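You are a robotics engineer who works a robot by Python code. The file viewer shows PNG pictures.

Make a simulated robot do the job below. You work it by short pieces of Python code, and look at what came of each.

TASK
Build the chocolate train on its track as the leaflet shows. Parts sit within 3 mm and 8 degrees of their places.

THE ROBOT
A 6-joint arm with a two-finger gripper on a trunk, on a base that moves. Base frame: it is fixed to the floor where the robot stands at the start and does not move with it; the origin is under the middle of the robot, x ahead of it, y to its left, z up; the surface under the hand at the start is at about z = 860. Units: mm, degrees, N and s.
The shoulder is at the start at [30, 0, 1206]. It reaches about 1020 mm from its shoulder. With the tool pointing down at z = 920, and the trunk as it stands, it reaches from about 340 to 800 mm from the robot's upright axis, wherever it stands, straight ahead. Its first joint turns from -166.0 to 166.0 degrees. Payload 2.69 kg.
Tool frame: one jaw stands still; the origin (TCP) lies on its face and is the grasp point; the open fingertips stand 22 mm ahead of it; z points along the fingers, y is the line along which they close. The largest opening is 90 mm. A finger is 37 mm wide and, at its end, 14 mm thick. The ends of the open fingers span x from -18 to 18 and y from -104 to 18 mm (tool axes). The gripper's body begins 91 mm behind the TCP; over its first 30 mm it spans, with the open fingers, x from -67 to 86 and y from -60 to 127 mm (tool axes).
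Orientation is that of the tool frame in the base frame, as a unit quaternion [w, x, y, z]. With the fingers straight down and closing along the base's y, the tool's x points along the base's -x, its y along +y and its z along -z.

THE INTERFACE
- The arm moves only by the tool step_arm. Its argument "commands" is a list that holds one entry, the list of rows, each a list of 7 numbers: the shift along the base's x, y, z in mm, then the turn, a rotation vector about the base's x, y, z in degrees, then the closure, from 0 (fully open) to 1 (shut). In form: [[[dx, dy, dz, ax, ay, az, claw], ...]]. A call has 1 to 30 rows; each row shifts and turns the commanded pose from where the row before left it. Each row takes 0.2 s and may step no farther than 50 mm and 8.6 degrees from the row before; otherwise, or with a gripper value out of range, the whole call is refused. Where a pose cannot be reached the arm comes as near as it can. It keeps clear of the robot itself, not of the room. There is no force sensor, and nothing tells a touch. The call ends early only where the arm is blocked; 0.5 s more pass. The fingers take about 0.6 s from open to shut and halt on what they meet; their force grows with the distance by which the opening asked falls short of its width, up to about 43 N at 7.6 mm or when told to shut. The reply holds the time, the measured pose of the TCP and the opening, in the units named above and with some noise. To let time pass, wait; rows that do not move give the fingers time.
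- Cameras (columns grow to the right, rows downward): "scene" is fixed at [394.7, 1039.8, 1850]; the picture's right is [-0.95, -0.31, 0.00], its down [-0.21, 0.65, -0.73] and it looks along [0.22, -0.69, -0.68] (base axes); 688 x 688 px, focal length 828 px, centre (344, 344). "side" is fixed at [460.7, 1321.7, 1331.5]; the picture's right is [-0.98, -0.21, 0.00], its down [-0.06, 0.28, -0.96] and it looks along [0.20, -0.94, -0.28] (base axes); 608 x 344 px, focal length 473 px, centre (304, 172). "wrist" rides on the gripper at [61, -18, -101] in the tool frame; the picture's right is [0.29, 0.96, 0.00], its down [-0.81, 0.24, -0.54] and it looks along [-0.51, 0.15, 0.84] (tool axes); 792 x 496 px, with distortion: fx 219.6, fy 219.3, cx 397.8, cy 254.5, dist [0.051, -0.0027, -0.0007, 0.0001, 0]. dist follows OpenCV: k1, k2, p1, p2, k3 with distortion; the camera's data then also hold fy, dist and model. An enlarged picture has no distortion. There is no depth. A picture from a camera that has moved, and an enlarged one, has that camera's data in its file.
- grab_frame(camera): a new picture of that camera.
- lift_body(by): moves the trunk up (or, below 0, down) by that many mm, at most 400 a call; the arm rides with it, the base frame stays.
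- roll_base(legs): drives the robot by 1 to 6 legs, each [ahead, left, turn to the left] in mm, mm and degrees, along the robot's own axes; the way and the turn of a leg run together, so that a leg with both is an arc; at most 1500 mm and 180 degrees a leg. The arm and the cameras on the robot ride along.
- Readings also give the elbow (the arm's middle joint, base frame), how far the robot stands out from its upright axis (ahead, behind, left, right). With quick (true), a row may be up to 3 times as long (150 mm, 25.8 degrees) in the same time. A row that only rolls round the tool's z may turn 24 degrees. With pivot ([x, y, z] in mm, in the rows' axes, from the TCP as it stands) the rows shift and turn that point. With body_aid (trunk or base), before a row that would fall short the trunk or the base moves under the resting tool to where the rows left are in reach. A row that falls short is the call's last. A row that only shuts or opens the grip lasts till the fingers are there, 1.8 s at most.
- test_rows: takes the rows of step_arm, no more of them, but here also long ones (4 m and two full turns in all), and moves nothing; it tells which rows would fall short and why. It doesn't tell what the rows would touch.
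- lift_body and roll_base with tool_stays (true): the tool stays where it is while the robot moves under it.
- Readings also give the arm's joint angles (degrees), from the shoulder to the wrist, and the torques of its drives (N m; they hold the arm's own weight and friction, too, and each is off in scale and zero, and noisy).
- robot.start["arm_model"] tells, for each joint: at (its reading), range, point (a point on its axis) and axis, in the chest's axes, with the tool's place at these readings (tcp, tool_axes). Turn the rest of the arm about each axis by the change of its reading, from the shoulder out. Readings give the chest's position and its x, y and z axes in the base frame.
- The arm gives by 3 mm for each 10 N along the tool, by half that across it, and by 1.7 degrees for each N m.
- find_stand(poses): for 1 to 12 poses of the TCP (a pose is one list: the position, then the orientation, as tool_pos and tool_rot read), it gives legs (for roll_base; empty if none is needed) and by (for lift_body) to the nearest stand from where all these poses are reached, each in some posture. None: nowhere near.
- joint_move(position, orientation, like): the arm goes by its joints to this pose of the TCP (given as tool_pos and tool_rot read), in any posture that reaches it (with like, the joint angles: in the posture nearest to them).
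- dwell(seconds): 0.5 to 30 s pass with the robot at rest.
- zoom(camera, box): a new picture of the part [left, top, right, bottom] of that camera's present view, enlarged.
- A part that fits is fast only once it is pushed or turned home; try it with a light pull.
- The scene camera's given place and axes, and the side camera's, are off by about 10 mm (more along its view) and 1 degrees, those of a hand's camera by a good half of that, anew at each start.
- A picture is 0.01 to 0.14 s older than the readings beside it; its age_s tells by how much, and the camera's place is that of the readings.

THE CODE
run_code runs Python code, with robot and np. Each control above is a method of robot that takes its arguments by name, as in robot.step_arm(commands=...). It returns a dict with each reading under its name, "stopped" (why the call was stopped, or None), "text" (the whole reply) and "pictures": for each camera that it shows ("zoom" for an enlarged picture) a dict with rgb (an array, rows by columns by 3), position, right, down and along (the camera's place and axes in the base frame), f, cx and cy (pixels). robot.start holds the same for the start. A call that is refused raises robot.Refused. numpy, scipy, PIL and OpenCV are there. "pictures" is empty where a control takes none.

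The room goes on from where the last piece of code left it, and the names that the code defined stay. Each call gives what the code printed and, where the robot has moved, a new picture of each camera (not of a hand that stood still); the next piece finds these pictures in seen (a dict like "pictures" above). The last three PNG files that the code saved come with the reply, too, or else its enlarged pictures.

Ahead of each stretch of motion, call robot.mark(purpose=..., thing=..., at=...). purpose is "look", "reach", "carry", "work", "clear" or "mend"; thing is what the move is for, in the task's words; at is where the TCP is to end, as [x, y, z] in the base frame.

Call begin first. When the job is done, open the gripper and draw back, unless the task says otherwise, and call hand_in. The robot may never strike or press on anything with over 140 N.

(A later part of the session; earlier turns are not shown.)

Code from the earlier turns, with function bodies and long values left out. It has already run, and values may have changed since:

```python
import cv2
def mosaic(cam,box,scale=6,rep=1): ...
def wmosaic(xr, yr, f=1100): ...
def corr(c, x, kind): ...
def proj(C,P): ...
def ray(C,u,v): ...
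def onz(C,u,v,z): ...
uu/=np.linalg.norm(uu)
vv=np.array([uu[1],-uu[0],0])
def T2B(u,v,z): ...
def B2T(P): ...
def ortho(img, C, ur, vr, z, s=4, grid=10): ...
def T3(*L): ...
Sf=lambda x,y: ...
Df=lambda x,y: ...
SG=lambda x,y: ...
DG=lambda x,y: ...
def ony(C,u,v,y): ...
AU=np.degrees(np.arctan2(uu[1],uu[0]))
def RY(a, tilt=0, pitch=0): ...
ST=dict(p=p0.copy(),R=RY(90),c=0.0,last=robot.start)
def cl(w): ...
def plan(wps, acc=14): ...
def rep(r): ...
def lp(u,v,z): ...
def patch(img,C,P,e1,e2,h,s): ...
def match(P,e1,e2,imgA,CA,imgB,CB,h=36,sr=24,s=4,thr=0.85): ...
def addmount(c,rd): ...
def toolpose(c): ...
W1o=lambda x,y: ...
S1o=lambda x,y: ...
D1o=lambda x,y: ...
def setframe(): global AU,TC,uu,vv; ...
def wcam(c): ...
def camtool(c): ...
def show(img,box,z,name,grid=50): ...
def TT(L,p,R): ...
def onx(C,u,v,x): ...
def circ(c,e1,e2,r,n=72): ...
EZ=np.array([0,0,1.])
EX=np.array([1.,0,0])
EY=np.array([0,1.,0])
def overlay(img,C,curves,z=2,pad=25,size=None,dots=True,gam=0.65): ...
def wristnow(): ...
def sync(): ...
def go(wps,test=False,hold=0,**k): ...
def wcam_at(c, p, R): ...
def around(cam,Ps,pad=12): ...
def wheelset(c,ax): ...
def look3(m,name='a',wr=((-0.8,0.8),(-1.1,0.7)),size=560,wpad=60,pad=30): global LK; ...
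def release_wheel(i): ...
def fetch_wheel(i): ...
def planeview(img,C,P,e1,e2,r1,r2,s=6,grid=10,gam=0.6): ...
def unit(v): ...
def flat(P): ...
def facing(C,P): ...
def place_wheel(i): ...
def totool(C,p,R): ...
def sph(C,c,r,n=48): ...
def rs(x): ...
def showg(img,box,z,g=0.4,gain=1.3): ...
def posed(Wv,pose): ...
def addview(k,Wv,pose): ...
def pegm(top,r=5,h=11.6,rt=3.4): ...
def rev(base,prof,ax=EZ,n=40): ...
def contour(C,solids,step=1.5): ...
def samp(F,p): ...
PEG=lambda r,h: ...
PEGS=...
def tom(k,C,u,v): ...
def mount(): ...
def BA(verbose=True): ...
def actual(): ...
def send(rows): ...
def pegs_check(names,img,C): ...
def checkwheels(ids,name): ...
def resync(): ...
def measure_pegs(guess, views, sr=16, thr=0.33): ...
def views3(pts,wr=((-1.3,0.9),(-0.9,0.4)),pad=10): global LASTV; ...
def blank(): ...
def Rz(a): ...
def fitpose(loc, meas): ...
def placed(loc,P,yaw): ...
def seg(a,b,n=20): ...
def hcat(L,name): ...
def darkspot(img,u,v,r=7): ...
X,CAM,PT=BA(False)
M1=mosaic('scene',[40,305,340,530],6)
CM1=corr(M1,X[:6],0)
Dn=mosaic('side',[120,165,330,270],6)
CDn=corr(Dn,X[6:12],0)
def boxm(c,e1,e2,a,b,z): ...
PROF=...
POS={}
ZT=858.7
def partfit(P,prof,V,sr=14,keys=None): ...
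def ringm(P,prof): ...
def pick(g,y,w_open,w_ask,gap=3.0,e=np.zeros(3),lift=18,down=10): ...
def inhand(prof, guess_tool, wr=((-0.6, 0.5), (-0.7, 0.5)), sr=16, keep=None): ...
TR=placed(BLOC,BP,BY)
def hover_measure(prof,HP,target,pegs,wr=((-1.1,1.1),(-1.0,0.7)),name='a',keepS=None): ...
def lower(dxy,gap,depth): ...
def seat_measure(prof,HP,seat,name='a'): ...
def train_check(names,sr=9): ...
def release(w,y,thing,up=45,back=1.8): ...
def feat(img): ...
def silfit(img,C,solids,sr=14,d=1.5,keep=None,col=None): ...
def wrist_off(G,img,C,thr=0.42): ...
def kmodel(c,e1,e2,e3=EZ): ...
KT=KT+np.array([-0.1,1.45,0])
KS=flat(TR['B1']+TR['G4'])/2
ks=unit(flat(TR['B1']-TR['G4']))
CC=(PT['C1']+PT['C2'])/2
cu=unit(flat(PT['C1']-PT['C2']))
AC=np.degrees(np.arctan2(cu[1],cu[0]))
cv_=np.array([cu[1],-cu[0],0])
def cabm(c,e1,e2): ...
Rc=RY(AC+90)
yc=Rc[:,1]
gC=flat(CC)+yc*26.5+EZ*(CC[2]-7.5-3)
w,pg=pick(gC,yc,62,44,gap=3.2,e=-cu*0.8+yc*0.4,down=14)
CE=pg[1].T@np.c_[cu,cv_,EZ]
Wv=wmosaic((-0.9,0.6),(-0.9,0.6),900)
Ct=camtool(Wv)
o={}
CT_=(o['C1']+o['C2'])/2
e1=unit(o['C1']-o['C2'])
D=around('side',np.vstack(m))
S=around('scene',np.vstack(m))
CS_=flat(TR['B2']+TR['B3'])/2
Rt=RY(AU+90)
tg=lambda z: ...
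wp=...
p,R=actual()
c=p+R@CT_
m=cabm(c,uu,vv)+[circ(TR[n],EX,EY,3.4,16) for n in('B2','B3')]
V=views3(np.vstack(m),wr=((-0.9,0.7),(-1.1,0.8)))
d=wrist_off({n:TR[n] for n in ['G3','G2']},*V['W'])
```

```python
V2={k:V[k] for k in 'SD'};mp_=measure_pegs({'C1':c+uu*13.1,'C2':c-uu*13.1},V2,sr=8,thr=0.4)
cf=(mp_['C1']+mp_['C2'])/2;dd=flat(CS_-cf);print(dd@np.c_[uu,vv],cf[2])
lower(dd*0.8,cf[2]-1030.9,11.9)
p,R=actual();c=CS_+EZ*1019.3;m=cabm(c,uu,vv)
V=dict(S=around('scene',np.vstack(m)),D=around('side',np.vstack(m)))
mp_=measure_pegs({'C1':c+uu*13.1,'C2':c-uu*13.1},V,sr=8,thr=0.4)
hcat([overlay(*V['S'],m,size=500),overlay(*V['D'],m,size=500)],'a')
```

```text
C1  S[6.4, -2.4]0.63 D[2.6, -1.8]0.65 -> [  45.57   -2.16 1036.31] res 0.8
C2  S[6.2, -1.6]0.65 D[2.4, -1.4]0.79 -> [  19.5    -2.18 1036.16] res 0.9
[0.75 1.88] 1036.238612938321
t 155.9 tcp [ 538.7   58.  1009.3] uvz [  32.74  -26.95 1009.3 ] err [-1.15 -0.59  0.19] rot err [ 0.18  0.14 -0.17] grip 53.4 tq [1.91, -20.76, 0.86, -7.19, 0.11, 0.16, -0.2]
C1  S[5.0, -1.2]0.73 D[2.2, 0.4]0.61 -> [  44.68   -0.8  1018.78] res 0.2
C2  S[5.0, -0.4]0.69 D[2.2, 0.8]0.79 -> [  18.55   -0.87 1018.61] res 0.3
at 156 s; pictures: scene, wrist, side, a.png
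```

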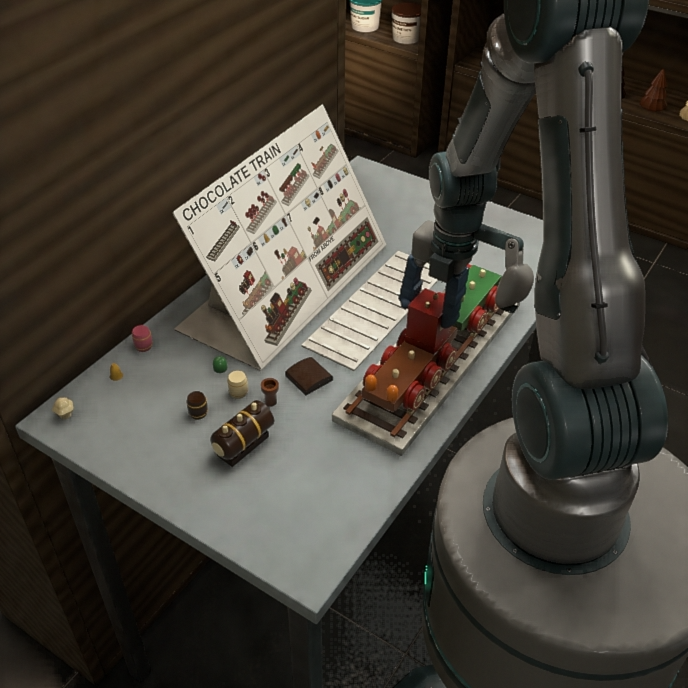

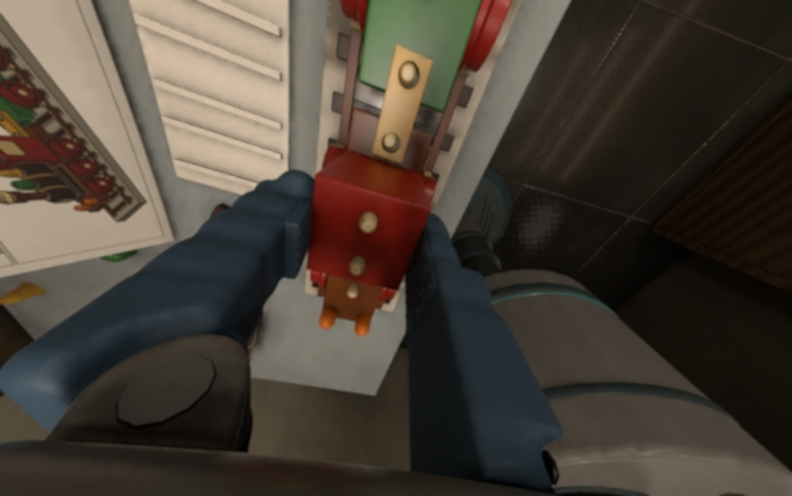

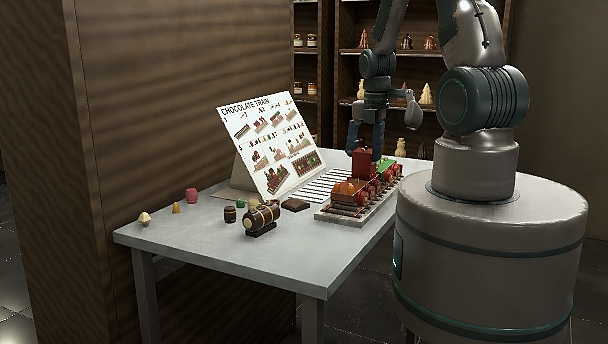

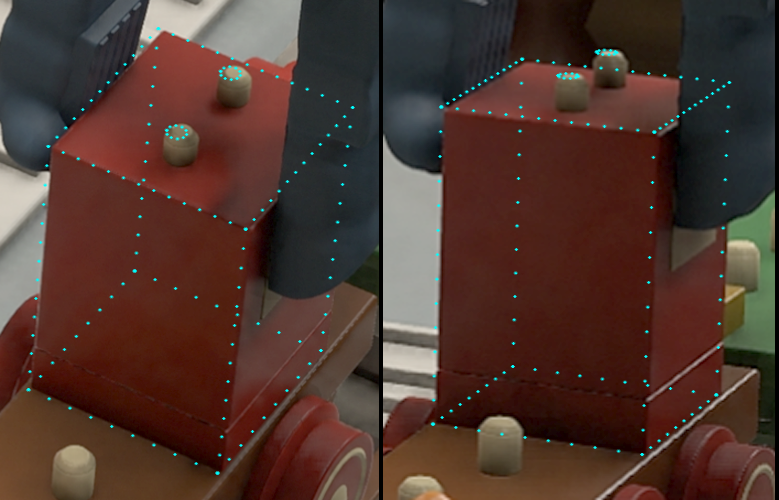

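```python
robot.mark(purpose='work',thing='cab',at=ST['p'].tolist())
PZ=ST['p'].copy()
go([dict(p=PZ-EZ*3.5,v=2.5)],hold=1)
V=dict(S=around('scene',[c,c-EZ*90]),D=around('side',[c,c-EZ*90]));measure_pegs({'C1':c+uu*12},V,sr=8,thr=0.4)
go([dict(p=PZ+EZ*3.0,v=2.5)])
V=dict(S=around('scene',[c,TR['B5']]),D=around('side',[c,TR['B5']]));measure_pegs({'C1':c+uu*12+EZ*2,'B4':TR['B4'],'B5':TR['B5']},V,sr=8,thr=0.4)
hcat([cv2.resize(V['D'][0],None,fx=1.5,fy=1.5)],'a')
```

```text
t 156.7 tcp [ 539.1   58.5 1008.9] uvz [  33.33  -26.7  1008.9 ] err [-0.75 -0.09  3.29] rot err [ 0.09  0.07 -0.17] grip 53.4 tq [1.11, -16.85, 0.34, -6.02, 0.28, -0.28, -0.2]
C1  S[1.6, 1.8]0.59 D[0.6, 1.2]0.69 -> [  45.05   -0.6  1018.71] res 0.3
t 157.5 tcp [ 539.5   59.2 1011.9] uvz [  34.11  -26.5  1011.9 ] err [-0.35  0.61 -0.21] rot err [ 0.09  0.07 -0.17] grip 53.4 tq [1.65, -20.63, 0.7, -7.0, 0.0, 0.21, -0.13]
C1  S[0.2, -0.8]0.57 D[-0.0, -0.8]0.68 -> [  45.42   -0.36 1021.7 ] res 0.1
B4  S[0.6, 0.2]0.68 D[-0.0, 0.4]0.75 -> [ 84.89  -0.27 944.53] res 0.3
B5  S[1.4, 0.4]0.59 D[2.2, 0.2]0.39
at 158 s; pictures: scene, wrist, side, a.png
```

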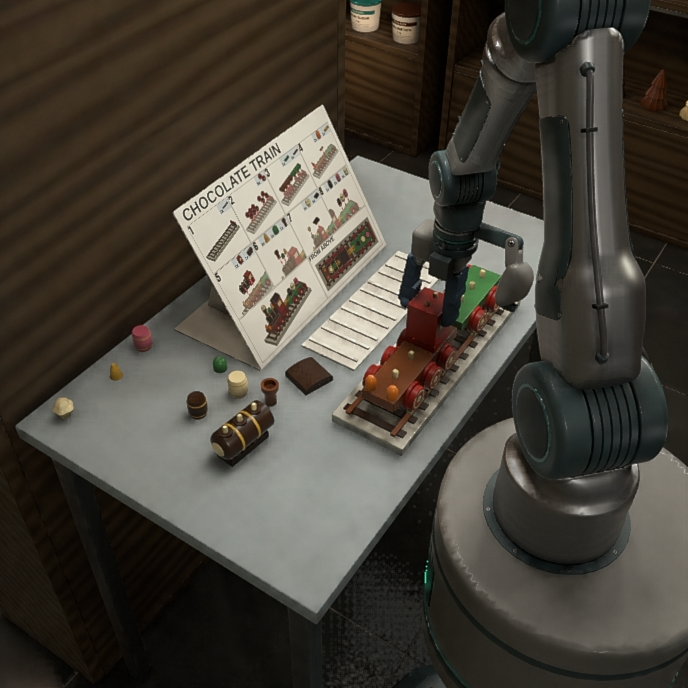

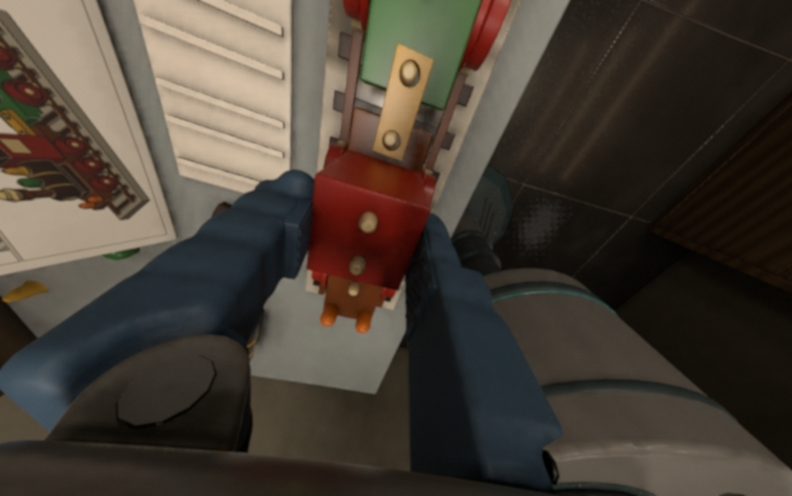

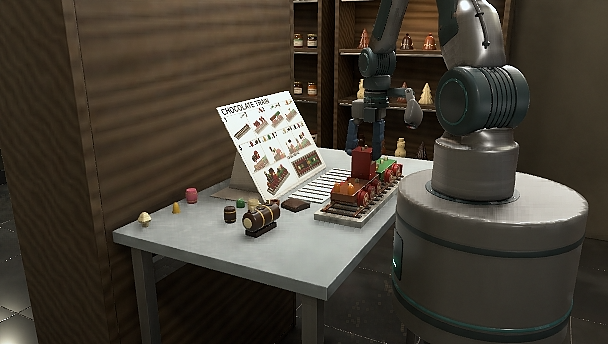

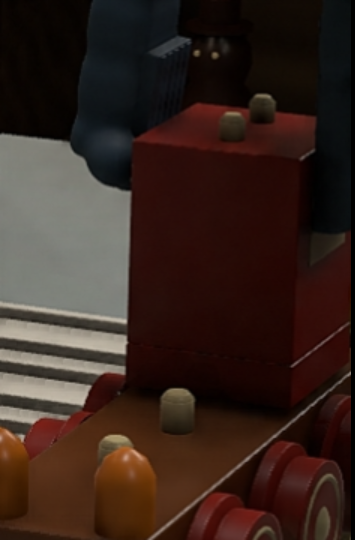

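```python
go([dict(p=PZ-EZ*0.5,v=2.5)])
wp=release(62,Rt[:,1],'cab',up=62,back=2.0)
OC=(PT['O1']+PT['O2']+PT['O3'])/3;ou=unit(flat(PT['O1']-PT['O3']));AO=np.degrees(np.arctan2(ou[1],ou[0]))
ZAX=896.0
def boilm(c,e1,e3=EZ):
    e2=np.cross(e1,e3);ax=c-e3*(OC[2]-ZAX);b=c-e3*(OC[2]-ZT)
    Q=[b+e1*x+e2*y for x,y in[(-39.5,-16.5),(39.5,-16.5),(39.5,16.5),(-39.5,16.5),(-39.5,-16.5)]]
    return [circ(ax+e1*x,e2,e3,23.8,40) for x in(-48,-15,15)]+[circ(ax+e1*48.5,e2,e3,11.5,20)]+[seg(Q[i],Q[i+1],12) for i in range(4)]+[circ(c+e1*s*30,e1,e2,2.4,8) for s in(-1,0,1)]
Ro=RY(AO+90);yo=Ro[:,1];gO=flat(OC)+yo*23.8+EZ*(ZAX-8);print(AO,B2T(OC))
robot.mark(purpose='reach',thing='boiler',at=gO.tolist())
wp+=[dict(p=gO+yo*4+EZ*150,R=Ro,c=cl(58),r=60),dict(p=gO+yo*4+EZ*72,v=25)]
print(len(plan(wp)));go(wp)
p,R=actual();print('off',(p-(gO+yo*4+EZ*72))@np.c_[ou,yo,EZ])
V=views3([OC,p],wr=((-0.9,0.7),(-1.1,0.6)));d=wrist_off({n:PT[n] for n in ['O1','O2','O3']},*V['W']);print(d)
V2=dict(S=around('scene',[c,TR['B7']]),D=around('side',[c,TR['B7']]));mp_=measure_pegs({'C1':c+uu*12,'C2':c-uu*14,'B4':TR['B4'],'B5':TR['B5']},V2,sr=8,thr=0.4)
hcat([overlay(*V['W'],boilm(OC,ou),size=560,pad=60),overlay(M1['rgb'],CM1,boilm(OC,ou),size=480),overlay(Dn['rgb'],CDn,boilm(OC,ou),size=420)],'a')
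```

```text
t 158.1 tcp [ 539.5   58.2 1008.8] uvz [  33.15  -26.23 1008.8 ] err [-0.35 -0.39  0.19] rot err [ 0.11  0.23 -0.17] grip 53.4 tq [1.35, -20.29, 0.23, -6.51, 0.13, -0.11, -0.25]
t 158.9 tcp [ 539.    59.1 1007.2] uvz [  33.88  -26.95 1007.2 ] err [-0.85  0.51 -1.41] rot err [ 0.18  0.14 -0.17] grip 62.0 tq [1.92, -19.93, 0.89, -6.9, 0.14, 0.17, -0.2]
67.80109283130595 [332.8  150.23 931.28]
16
t 162.6 tcp [760.5 311.5 960.9] uvz [335.94 119.77 960.9 ] err [-2.8   0.59  0.9 ] rot err [0.03 0.16 0.02] grip 58.5 tq [1.26, -23.46, 0.35, -6.03, 0.18, 0.08, -0.15]
off [-0.23  2.66  1.02]
O1 [0.15 0.61] 0.89; O2 [0.22 0.63] 0.88; O3 [0.3  0.63] 0.88; [0.66 0.05 0.  ]
C1  S[-1.2, 2.6]0.75 D[-0.8, 1.8]0.77 -> [  45.48   -0.06 1018.47] res 0.2
C2  S[-1.0, 2.6]0.78 D[-0.6, 1.4]0.84 -> [  19.73   -0.24 1018.72] res 0.2
B4  S[0.4, 0.6]0.67 D[-0.0, 0.4]0.76 -> [ 85.12  -0.35 944.61] res 0.2
B5  S[1.2, 0.8]0.55 D[2.0, 0.2]0.40 -> [135.26  -1.02 944.92] res 1.0
at 163 s; pictures: scene, wrist, side, a.png
```

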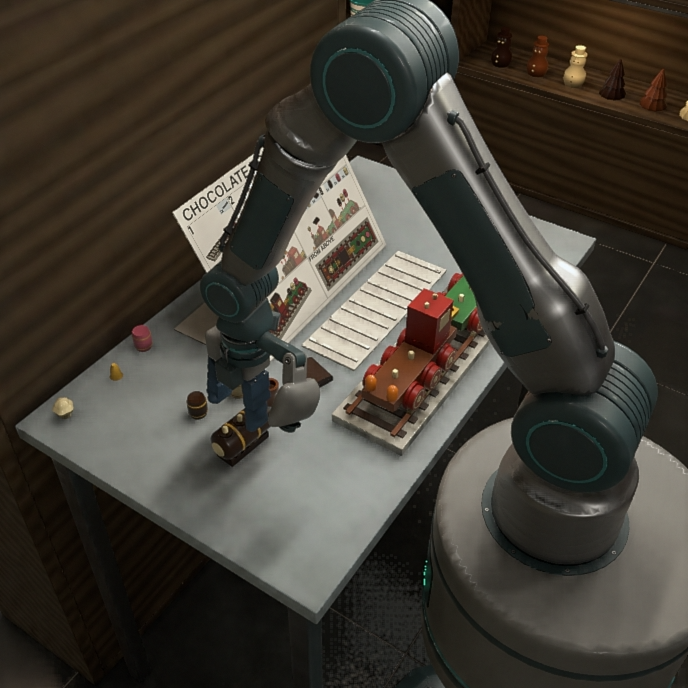

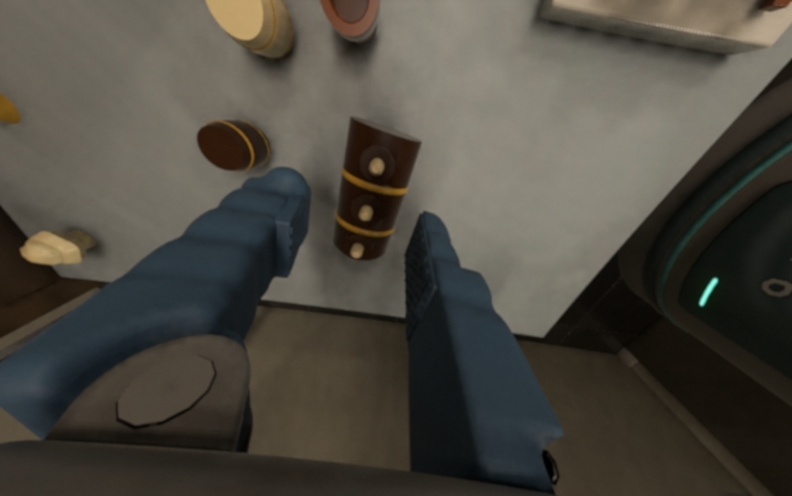

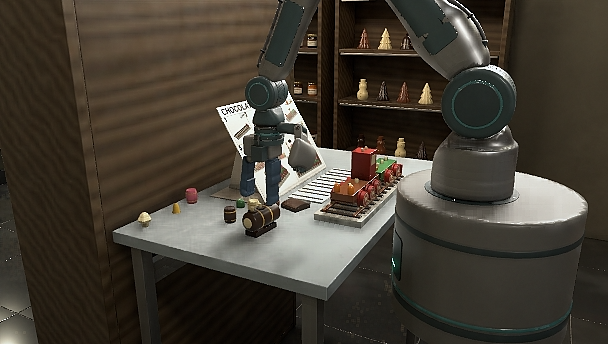

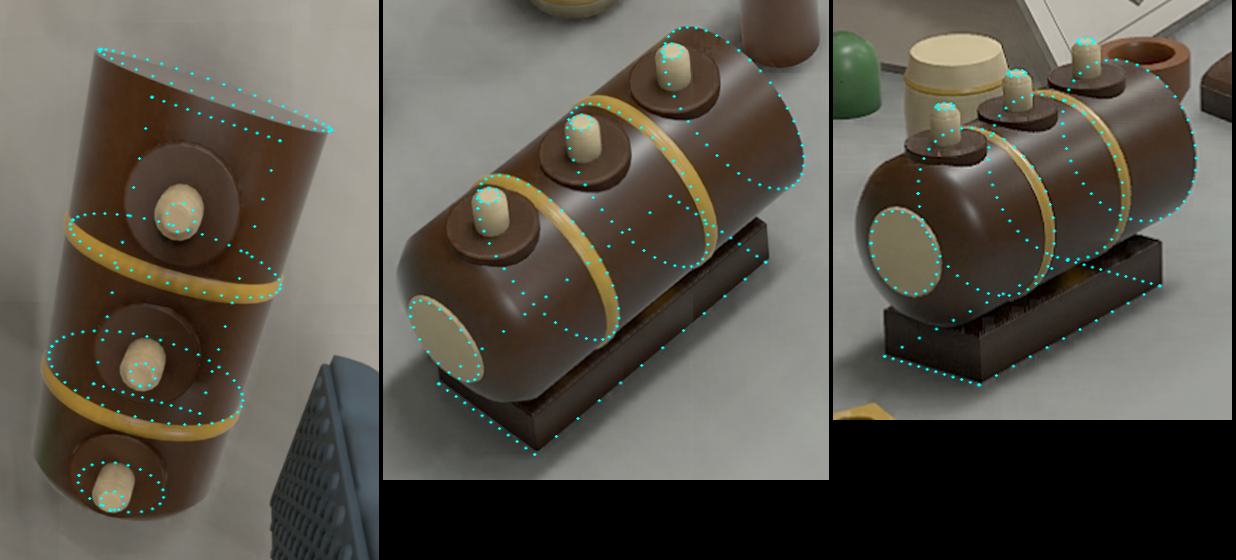

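```python
TR['C1']=mp_['C1'];TR['C2']=mp_['C2']
g=gO-yo*2.3-EZ*0.5
go([dict(p=g+yo*3.6+EZ*50,v=18,r=6),dict(p=g+yo*3.6+EZ*8,v=18,r=3),dict(p=g+yo*3.2,v=6,r=1.2),dict(p=g+yo*0.6,v=3)])
r=send([[0,0,0,0,0,0,cl(38)]]*2);pg=actual();assert 43<r['grip_width']<50
robot.mark(purpose='carry',thing='boiler',at=T2B(111,-24,962).tolist())
go([dict(p=ST['p']+EZ*16,v=8)])
p,R=actual();OT=pg[1].T@(OC-pg[0]);OE=pg[1].T@np.c_[ou,EZ]
Wv=wmosaic((-0.9,0.6),(-0.9,1.0),900);Ct=camtool(Wv);o={}
for n,s in(('O1',1),('O2',0),('O3',-1)):
    top=OT+OE[:,0]*s*30;s_,v=silfit(Wv['rgb'],Ct,rev(top,PEGS[n],OE[:,1]),sr=26);o[n]=onz(Ct,*(proj(Ct,top)+s_),top[2]);print(n,o[n],top,v)
c=p+R@OT;m=boilm(c,R@OE[:,0],R@OE[:,1]);D=around('side',np.vstack(m));S=around('scene',np.vstack(m))
measure_pegs({n:c+R@OE[:,0]*s*30 for n,s in(('O1',1),('O2',0),('O3',-1))},dict(S=S,D=D),sr=8,thr=0.4);print(B2T(c+R@OE[:,0]*30))
hcat([overlay(Wv['rgb'],wcam_at(Wv,p,R),m,size=520,pad=40),overlay(*S,m,size=480),overlay(*D,m,size=440)],'a')
```

```text
t 164.5 tcp [767.8 309.1 886.9] uvz [335.56 127.45 886.9 ] err [-0.77  0.34 -0.6 ] rot err [0.03 0.16 0.02] grip 58.5 tq [2.01, -24.67, 0.82, -5.12, 0.12, 0.04, -0.19]
t 165.5 tcp [767.2 309.4 888.8] uvz [335.69 126.79 888.8 ] err [-1.37  0.64  1.3 ] rot err [0.13 0.22 0.02] grip 46.6 tq [1.64, -25.47, 0.86, -4.72, 0.19, 0.17, -0.25]
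t 166.5 tcp [768.7 310.3 903.1] uvz [336.95 128.   903.1 ] err [ 0.13  1.54 -0.4 ] rot err [0.13 0.22 0.02] grip 46.6 tq [1.91, -24.65, 0.58, -5.85, 0.04, 0.09, -0.14]
O1 [-30.98 -23.94 -43.22] [-30.02 -23.22 -43.22] 0.5754947
O2 [ -0.99 -23.93 -43.25] [ -0.02 -23.19 -43.25] 0.7724784
O3 [ 29.09 -23.89 -43.27] [ 29.98 -23.15 -43.27] 0.87631667
O1  S[0.8, -1.8]0.92 D[-0.0, -1.0]0.66 -> [362.56 154.74 946.66] res 0.4
O2  S[-0.8, -1.4]0.19 D[-0.2, 7.0]0.38
O3  S[6.0, -6.0]0.13 D[7.0, 1.6]0.06
[362.93 154.61 946.41]
at 166 s; pictures: scene, wrist, side, a.png
```

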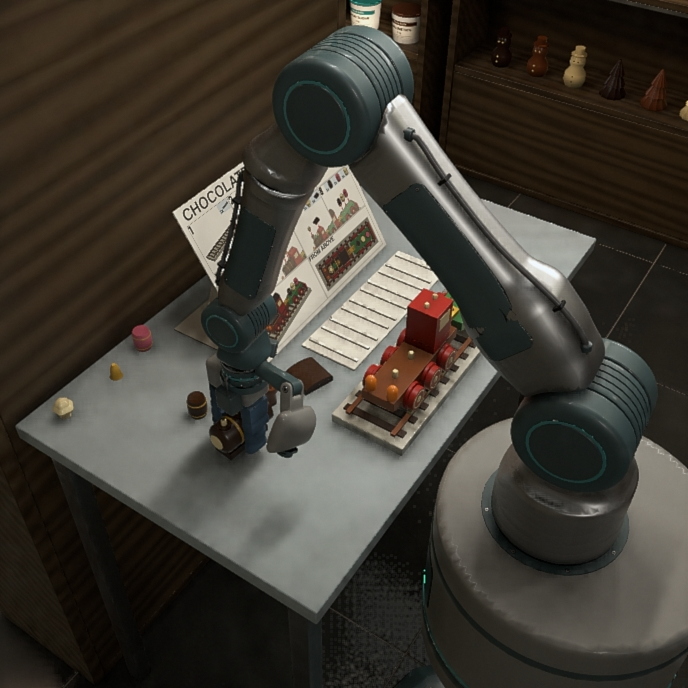

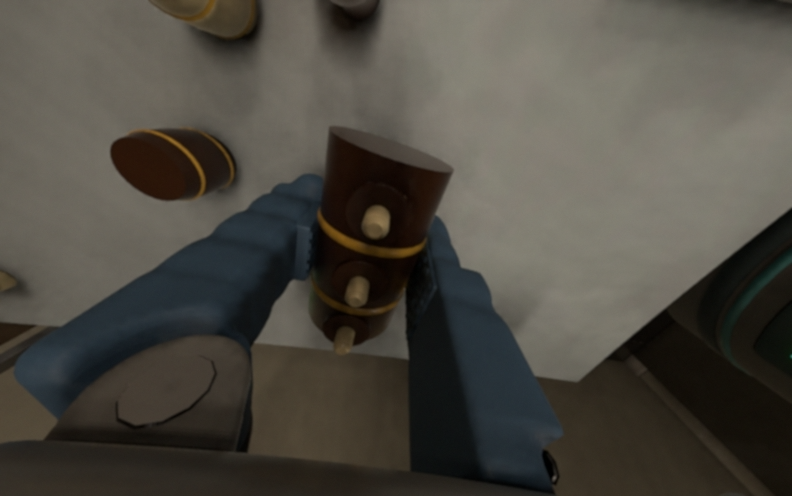

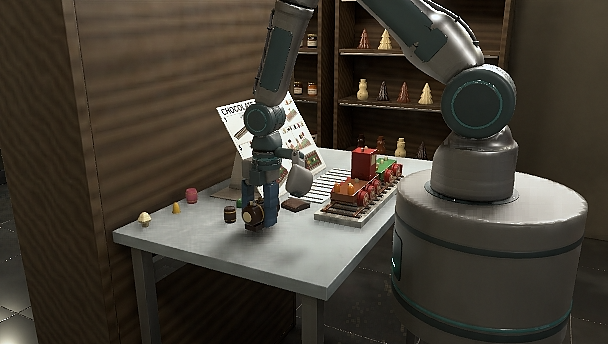

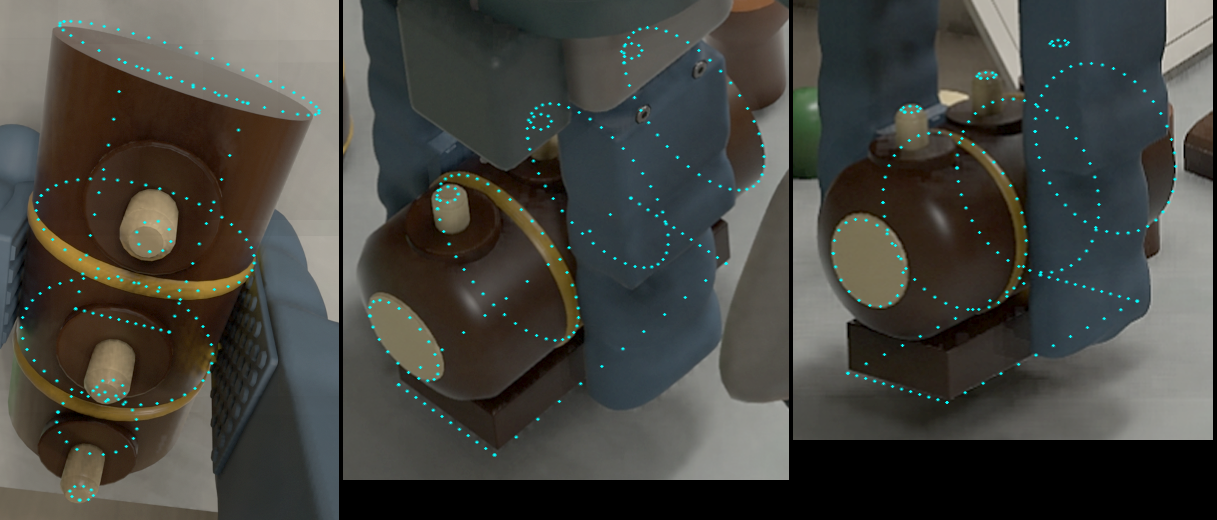

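```python
OT=np.array([-0.97,-23.92,-43.25]);OS=T2B(111.0,-0.35,0);Rt=RY(AU+90);tg=lambda z,du=0:OS+uu*du+EZ*z-Rt@OT+vv*0.8
wp=[dict(p=flat(ST['p'])+EZ*tg(1046)[2],r=40,v=26),dict(p=tg(1046,10),R=Rt,r=14,v=30),dict(p=tg(1022.5),v=9)]
print(len(plan(wp,acc=8)));go(wp,acc=8)
p,R=actual();c=p+R@OT;print('by reading',(c-OS)@np.c_[uu,vv,EZ])
m=boilm(c,uu)+[circ(TR[n],EX,EY,3.4,16) for n in('B4','B5')]
V=dict(S=around('scene',np.vstack(m)),D=around('side',np.vstack(m)))
mp_=measure_pegs({n:c+uu*s*30 for n,s in(('O1',1),('O2',0),('O3',-1))},V,sr=8,thr=0.4)
hcat([overlay(*V['S'],m,size=600),overlay(*V['D'],m,size=560)],'a')
```

```text
18
t 170.5 tcp [561.4 131.1 980.9] uvz [109.24 -24.43 980.9 ] err [-1.13 -0.51  1.65] rot err [-0.11 -0.23 -0.17] grip 46.6 tq [1.06, -20.1, 0.7, -5.23, 0.0, 0.02, -0.13]
by reading [  -1.2    -0.25 1024.3 ]
O1  S[1.0, -0.0]0.68 D[0.2, 1.2]0.65 -> [ 138.93   -0.39 1023.53] res 0.1
O2  S[1.4, 0.8]0.59 D[-0.0, 1.4]0.67 -> [ 109.04   -0.47 1023.45] res 0.6
O3  S[2.0, -6.2]0.05 D[0.4, 1.8]0.76
at 170 s; pictures: scene, wrist, side, a.png
```

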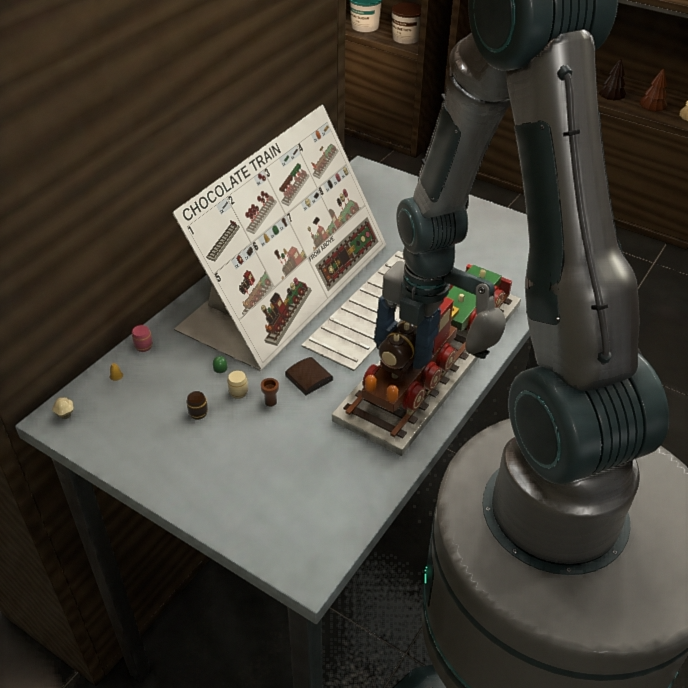

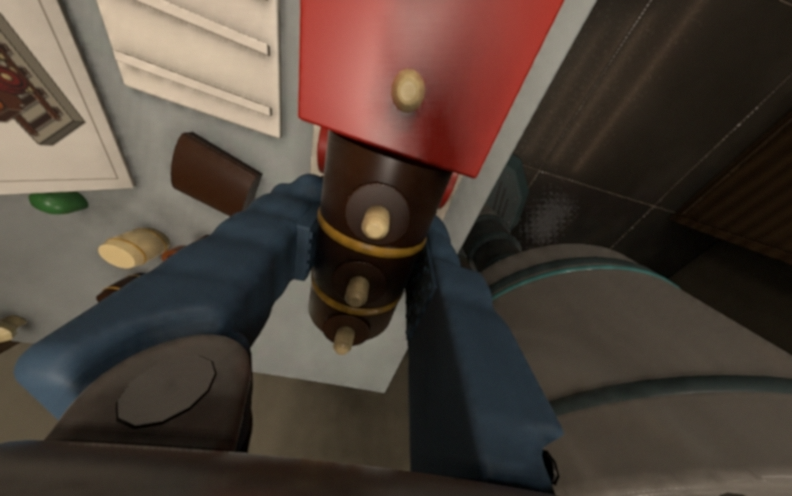

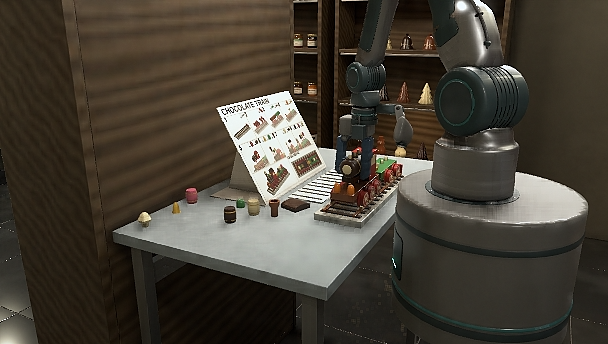

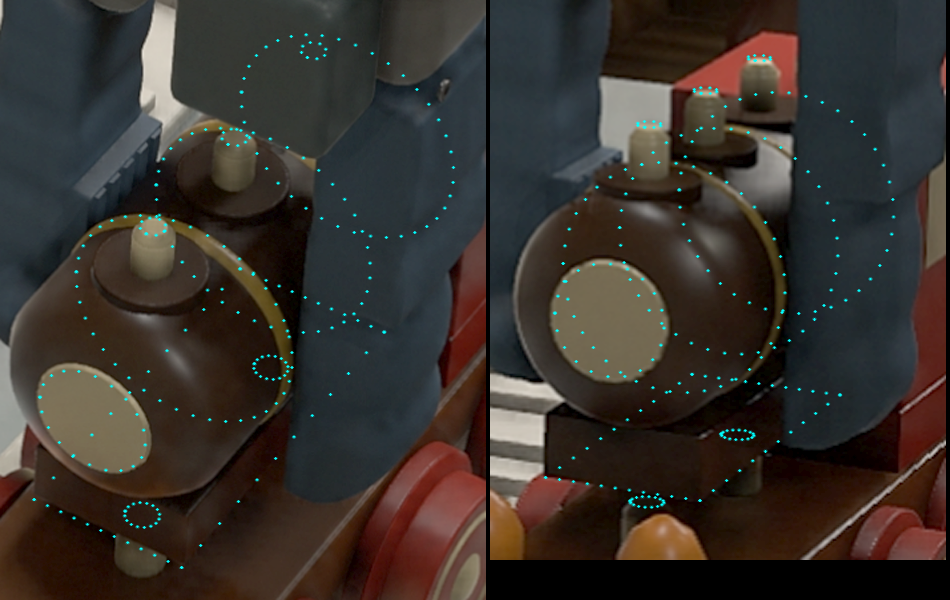

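```python
lower(uu*1.3,6.2,12.3)
c=OS+EZ*1005.5;m=boilm(c,uu)
V=dict(S=around('scene',np.vstack(m)),D=around('side',np.vstack(m)))
mp_=measure_pegs({n:c+uu*s*30 for n,s in(('O1',1),('O2',0),('O3',-1))},V,sr=9,thr=0.4)
# close look at the bell and the other fittings for the next grips
L=[]
for n in ['bell','dome','chim']:
    P=POS[n];Dm,C=around('side',[P,P+EZ*45],9);L.append(planeview(Dm,C,P,facing(C,P),EZ,(-18,18),(-6,50),s=10,grid=5))
hcat([overlay(*V['D'],m,size=400)]+L,'a')
```

```text
t 171.7 tcp [561.3 132.2 962.9] uvz [110.28 -24.82 962.9 ] err [-1.58 -0.66  2.15] rot err [-0.18 -0.14 -0.17] grip 46.6 tq [1.4, -18.61, 0.91, -4.63, 0.22, 0.08, -0.27]
O1  S[5.0, 0.8]0.79 D[3.2, -0.0]0.63 -> [ 140.61   -1.61 1005.57] res 0.2
O2  S[4.8, 1.8]0.71 D[2.6, -0.2]0.60 -> [ 111.21   -1.74 1005.79] res 0.4
O3  S[4.6, 8.2]0.06 D[2.8, 0.8]0.75
at 172 s; pictures: scene, wrist, side, a.png
```

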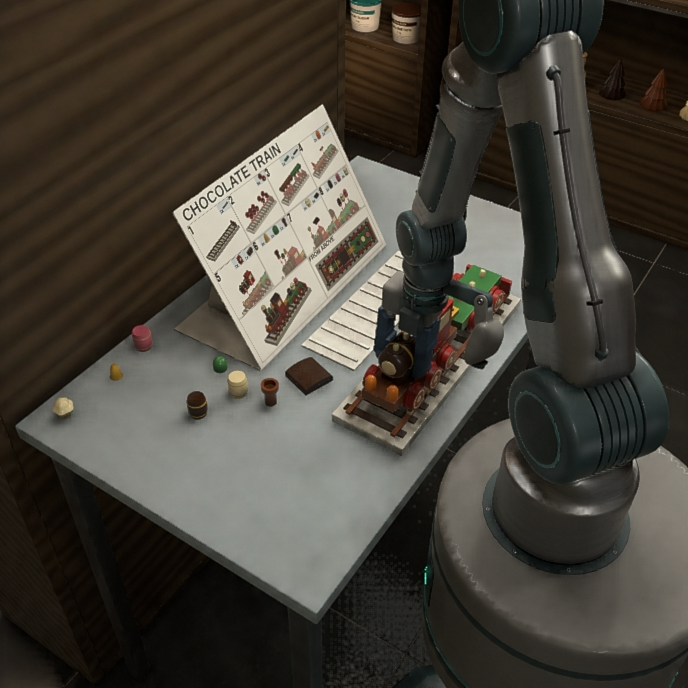

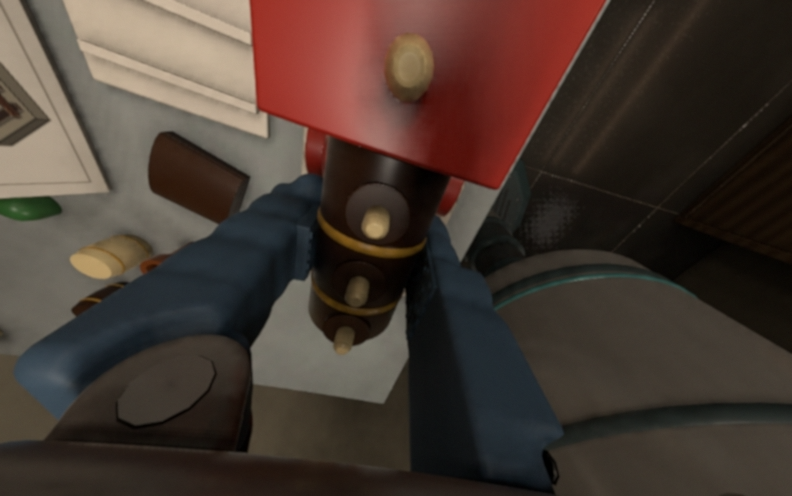

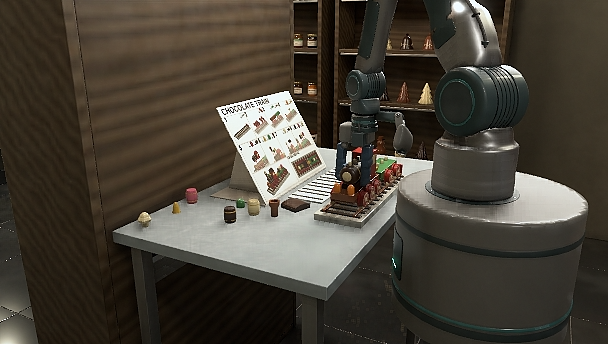

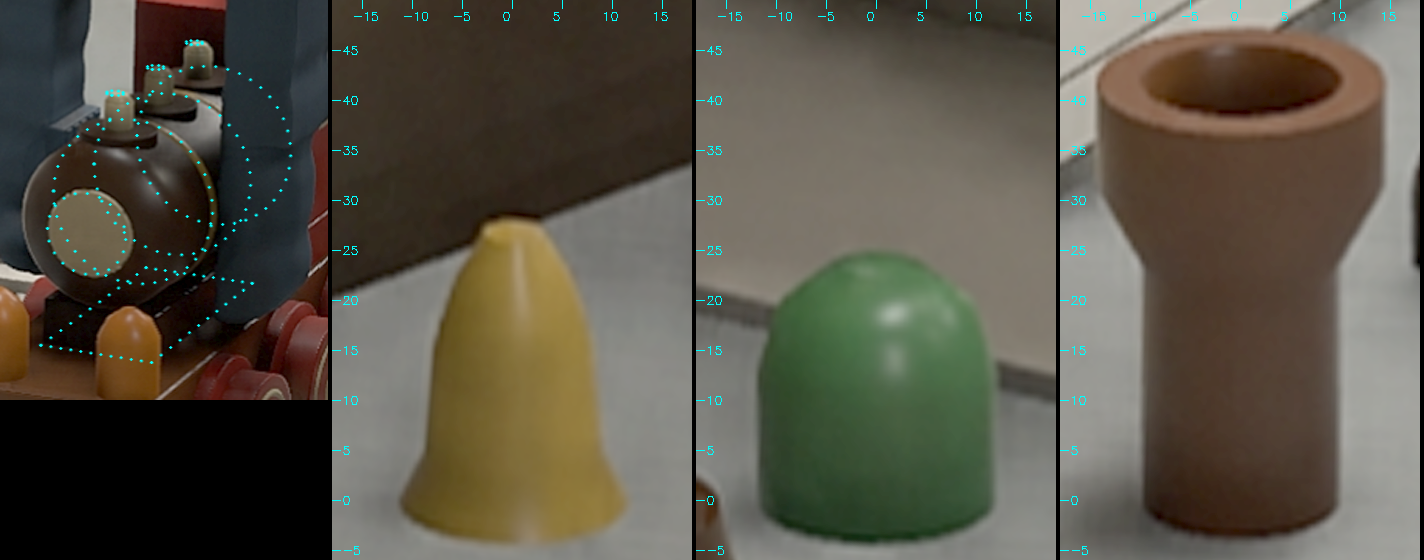

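```python
Mw=mosaic('scene',[0,460,230,688],3);Cw_=corr(Mw,X[:6],0)
im=show(Mw['rgb'],(0,0,690,684),1,None)
im=(255*np.clip(1.6*(Mw['rgb']/255.)**0.5,0,1)).astype(np.uint8)
for v in (470,480,490,500,510):
    q=proj(Cw_,np.array([T2B(u,v,0) for u in np.linspace(380,600,23)]))
    for x,y in q: cv2.circle(im,(int(x),int(y)),1,(0,255,255) if v!=490 else (255,0,0),-1)
p,R=actual()
Dh,CDh=around('side',[p+R@np.array(x) for x in [(0,130,-100),(0,-110,-100),(0,0,25),(0,-80,-320),(0,80,-320)]],3)
b=planeview(Dh,CDh,p,R[:,1],-R[:,2],(-110,140),(-30,320),s=2,grid=20,gam=0.5)
hcat([im,b],'a')
```

```text
at 172 s; pictures: a.png
```

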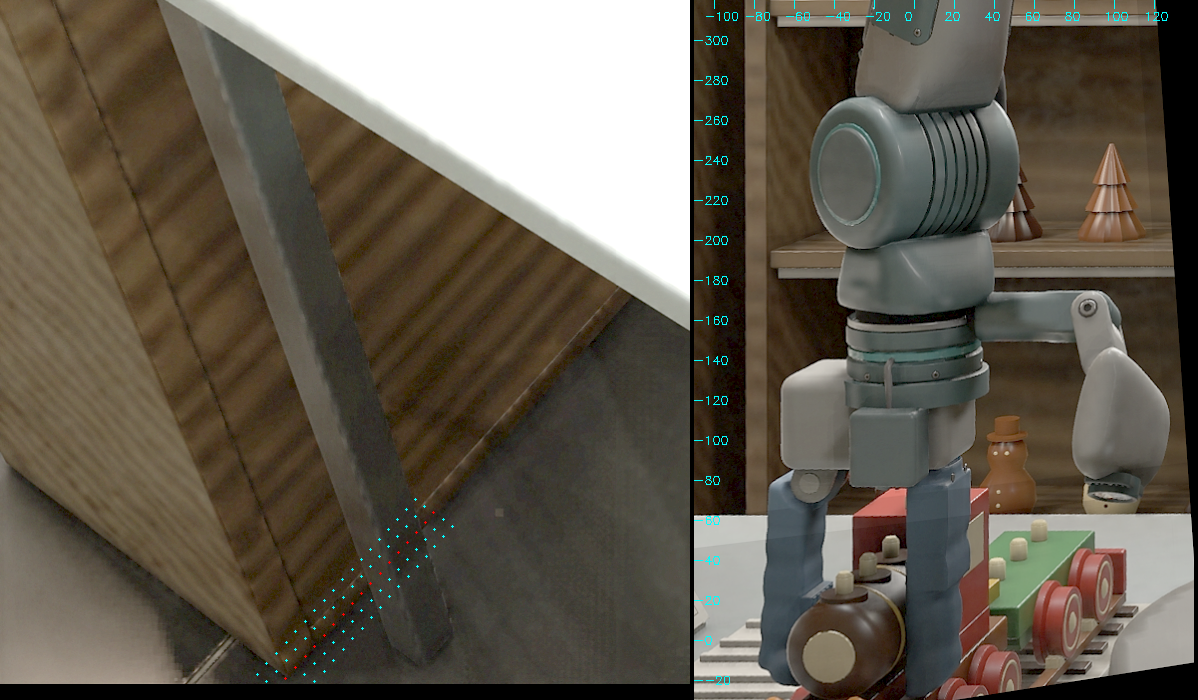

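```python
go([dict(p=ST['p']+EZ*1.2+vv*1.3,v=2,r=0),dict(p=ST['p']+EZ*0.2+vv*1.3,v=2)])
wp=release(57,Rt[:,1],'boiler',up=90,back=2.2)
wp[1]['p']=wp[1]['p']+EZ*15;wp[2]['r']=35
PROF['bell']=[(11.3,-0.3),(8.9,5),(8.1,14),(7.3,18.5),(5.3,23),(3.0,27)]
Rb=RY(90,-5);yb=RY(90)[:,1];xb=Rb[:,0]
con=flat(POS['bell'])+yb*8.5+EZ*(ZT+10);gb=con-Rb@np.array([6,0,22.3-5.7])
robot.mark(purpose='reach',thing='bell',at=gb.tolist())
wp+=[dict(p=T2B(290,200,1060),R=RY(120,-3),c=cl(27),r=90),dict(p=gb+yb*5+EZ*110,R=Rb,r=45),dict(p=gb+yb*5+EZ*34,v=22)]
print(len(plan(wp)));go(wp)
p,R=actual();print('off',(p-(gb+yb*5+EZ*34))@np.c_[xb,yb,EZ])
V=views3([POS['bell'],p],wr=((-0.8,0.6),(-0.9,0.5)));d=partfit(POS['bell'],PROF['bell'],V,keys='W')
c=OS+EZ*1005.6;V2=dict(S=around('scene',[c+uu*40,TR['C2']]),D=around('side',[c+uu*40,TR['C2']]))
mp_=measure_pegs({**{n:c+uu*s*30 for n,s in(('O1',1),('O2',0),('O3',-1))},'C1':TR['C1'],'C2':TR['C2']},V2,sr=7,thr=0.4)
hcat([overlay(*V['W'],ringm(POS['bell'],PROF['bell']),size=500,pad=200),V2['S'][0]],'a')
```

```text
t 172.5 tcp [563.1 132.  962.2] uvz [110.56 -23.03 962.2 ] err [-1.03 -0.51  1.25] rot err [-0.09 -0.07 -0.17] grip 46.6 tq [0.88, -18.98, 0.61, -5.3, 0.19, -0.23, -0.28]
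t 173.2 tcp [562.6 132.8 961.5] uvz [111.2  -23.72 961.5 ] err [-1.53  0.29  0.55] rot err [ 0.09  0.07 -0.17] grip 56.5 tq [1.86, -20.56, 0.38, -4.61, 0.18, 0.03, -0.24]
22
t 178.6 tcp [1055.6  237.2  919. ] uvz [342.47 424.01 919.  ] err [-0.97 -0.25 -0.24] rot err [-0.19  0.24 -0.22] grip 26.3 tq [0.94, -36.06, 0.76, -10.67, 0.26, 0.02, -0.11]
off [ 0.97 -0.09 -0.14]
 W[0.8, 1.2]0.59 d=[0.23 0.11]
O1  S[-4.2, -2.2]0.59 D[-2.6, 1.2]0.57 -> [ 139.94    1.34 1004.61] res 0.4
O2  S[-8.0, 7.0]0.14 D[-2.4, 0.4]0.69
O3  S[2.8, 7.4]0.04 D[-2.6, -2.2]0.73
C1  S[-8.0, 8.0]0.19 D[-1.0, -0.6]0.78
C2  S[-8.0, 8.0]0.32 D[-0.4, -0.6]0.83
at 179 s; pictures: scene, wrist, side, a.png
```

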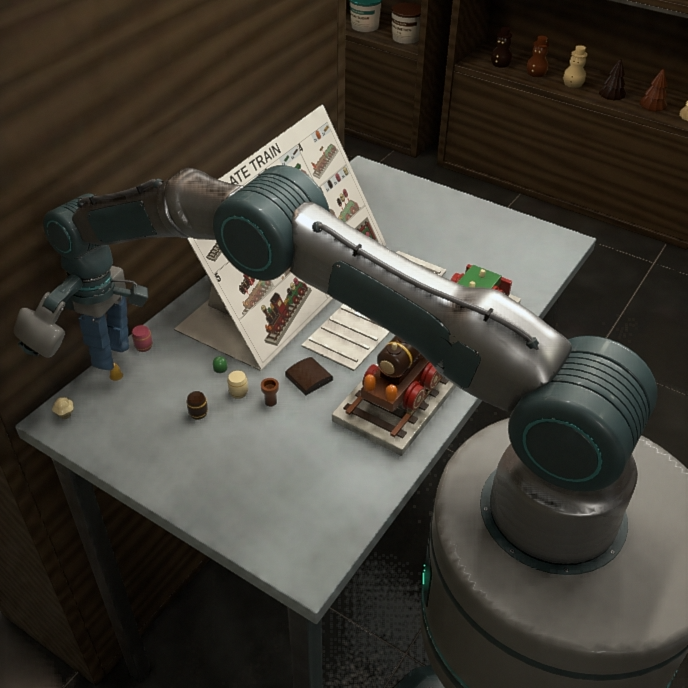

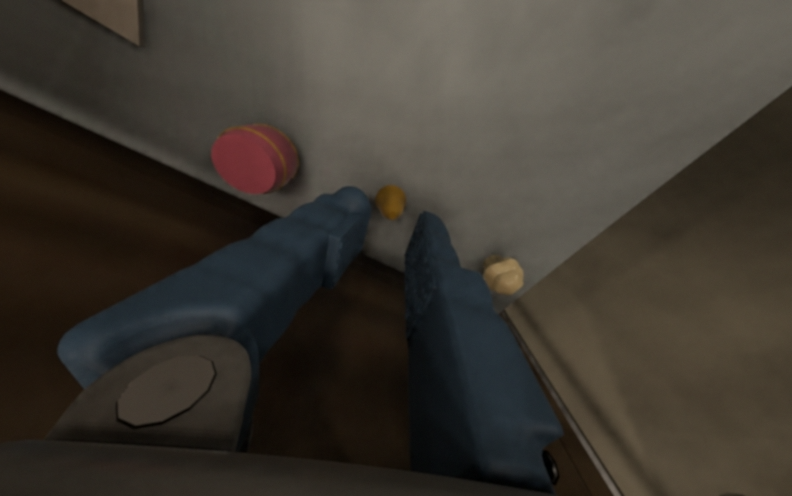

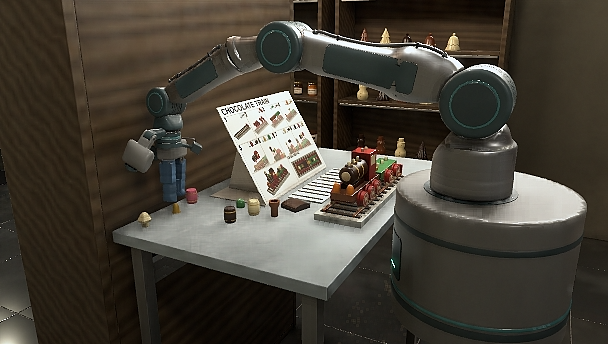

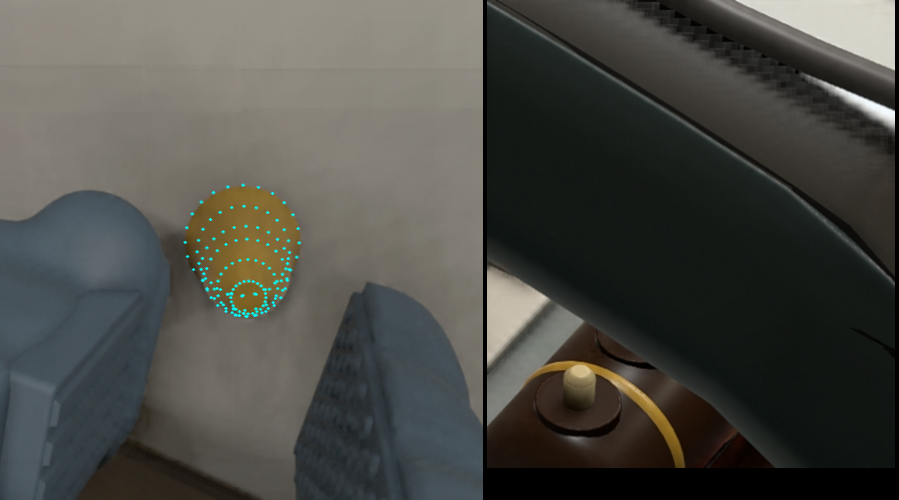

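```python
w,pg=pick(gb,yb,26,13.2,gap=4.0,e=xb*0.6+EZ*0.3,down=12)
robot.mark(purpose='carry',thing='bell',at=T2B(87,-8,1023).tolist())
assert 13.8<w<19
go([dict(p=ST['p']+EZ*14,v=7)])
def inhand(prof,guess,up,wr=((-0.6,0.5),(-0.8,0.5)),sr=16):
    Wv=wmosaic(*wr,900);C=camtool(Wv);P=np.array(guess,float)
    for it in range(2):
        ref=P+up*prof[-1][1]*0.5;s_,sc=silfit(Wv['rgb'],C,rev(P,prof,up),sr=sr if it==0 else 3);dr=ray(C,*(proj(C,ref)+s_));P=P+C['p']+dr*((ref-C['p'])@up)/(dr@up)-ref
    e1=unit(np.cross(up,EY));e2=np.cross(up,e1)
    return P,sc,overlay(Wv['rgb'],C,[circ(P+up*h,e1,e2,r,24) for r,h in prof],size=460,pad=60)
up=pg[1].T@EZ;ex_=pg[1].T@(POS['bell']-pg[0]);HP,sc,im=inhand(PROF['bell'],ex_,up);print('in hand',HP,sc,'expected',ex_)
p,R=actual();Pw=p+R@HP;S,CS=around('scene',[Pw,Pw+EZ*30],8);D,CD=around('side',[Pw,Pw+EZ*30],6)
hcat([im,overlay(S,CS,ringm(Pw,PROF['bell']),size=420,pad=40),overlay(D,CD,ringm(Pw,PROF['bell']),size=420,pad=30)],'a')
```

```text
t 180.2 tcp [1056.   233.6  884.4] uvz [339.1  425.35 884.4 ] err [-1.17  0.65 -0.54] rot err [-0.07  0.01 -0.23] grip 26.3 tq [1.38, -36.45, 0.49, -10.5, 0.3, 0.07, -0.19]
t 180.9 tcp [1056.1  232.1  885. ] uvz [337.68 425.84 885.  ] err [-1.07 -0.85  0.06] rot err [-0.07  0.12 -0.22] grip 14.9 tq [1.66, -33.59, 0.64, -10.44, 0.13, 0.17, -0.19]
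t 181.9 tcp [1056.4  235.1  899.9] uvz [340.65 425.34 899.9 ] err [-0.77  2.15  0.96] rot err [-0.07  0.12 -0.22] grip 15.1 tq [1.75, -35.55, 0.78, -11.13, 0.2, 0.2, -0.16]
in hand [  5.35 -10.93  25.82] 0.27759698 expected [ 5.21 -9.87 25.91]
at 182 s; pictures: scene, wrist, side, a.png
```

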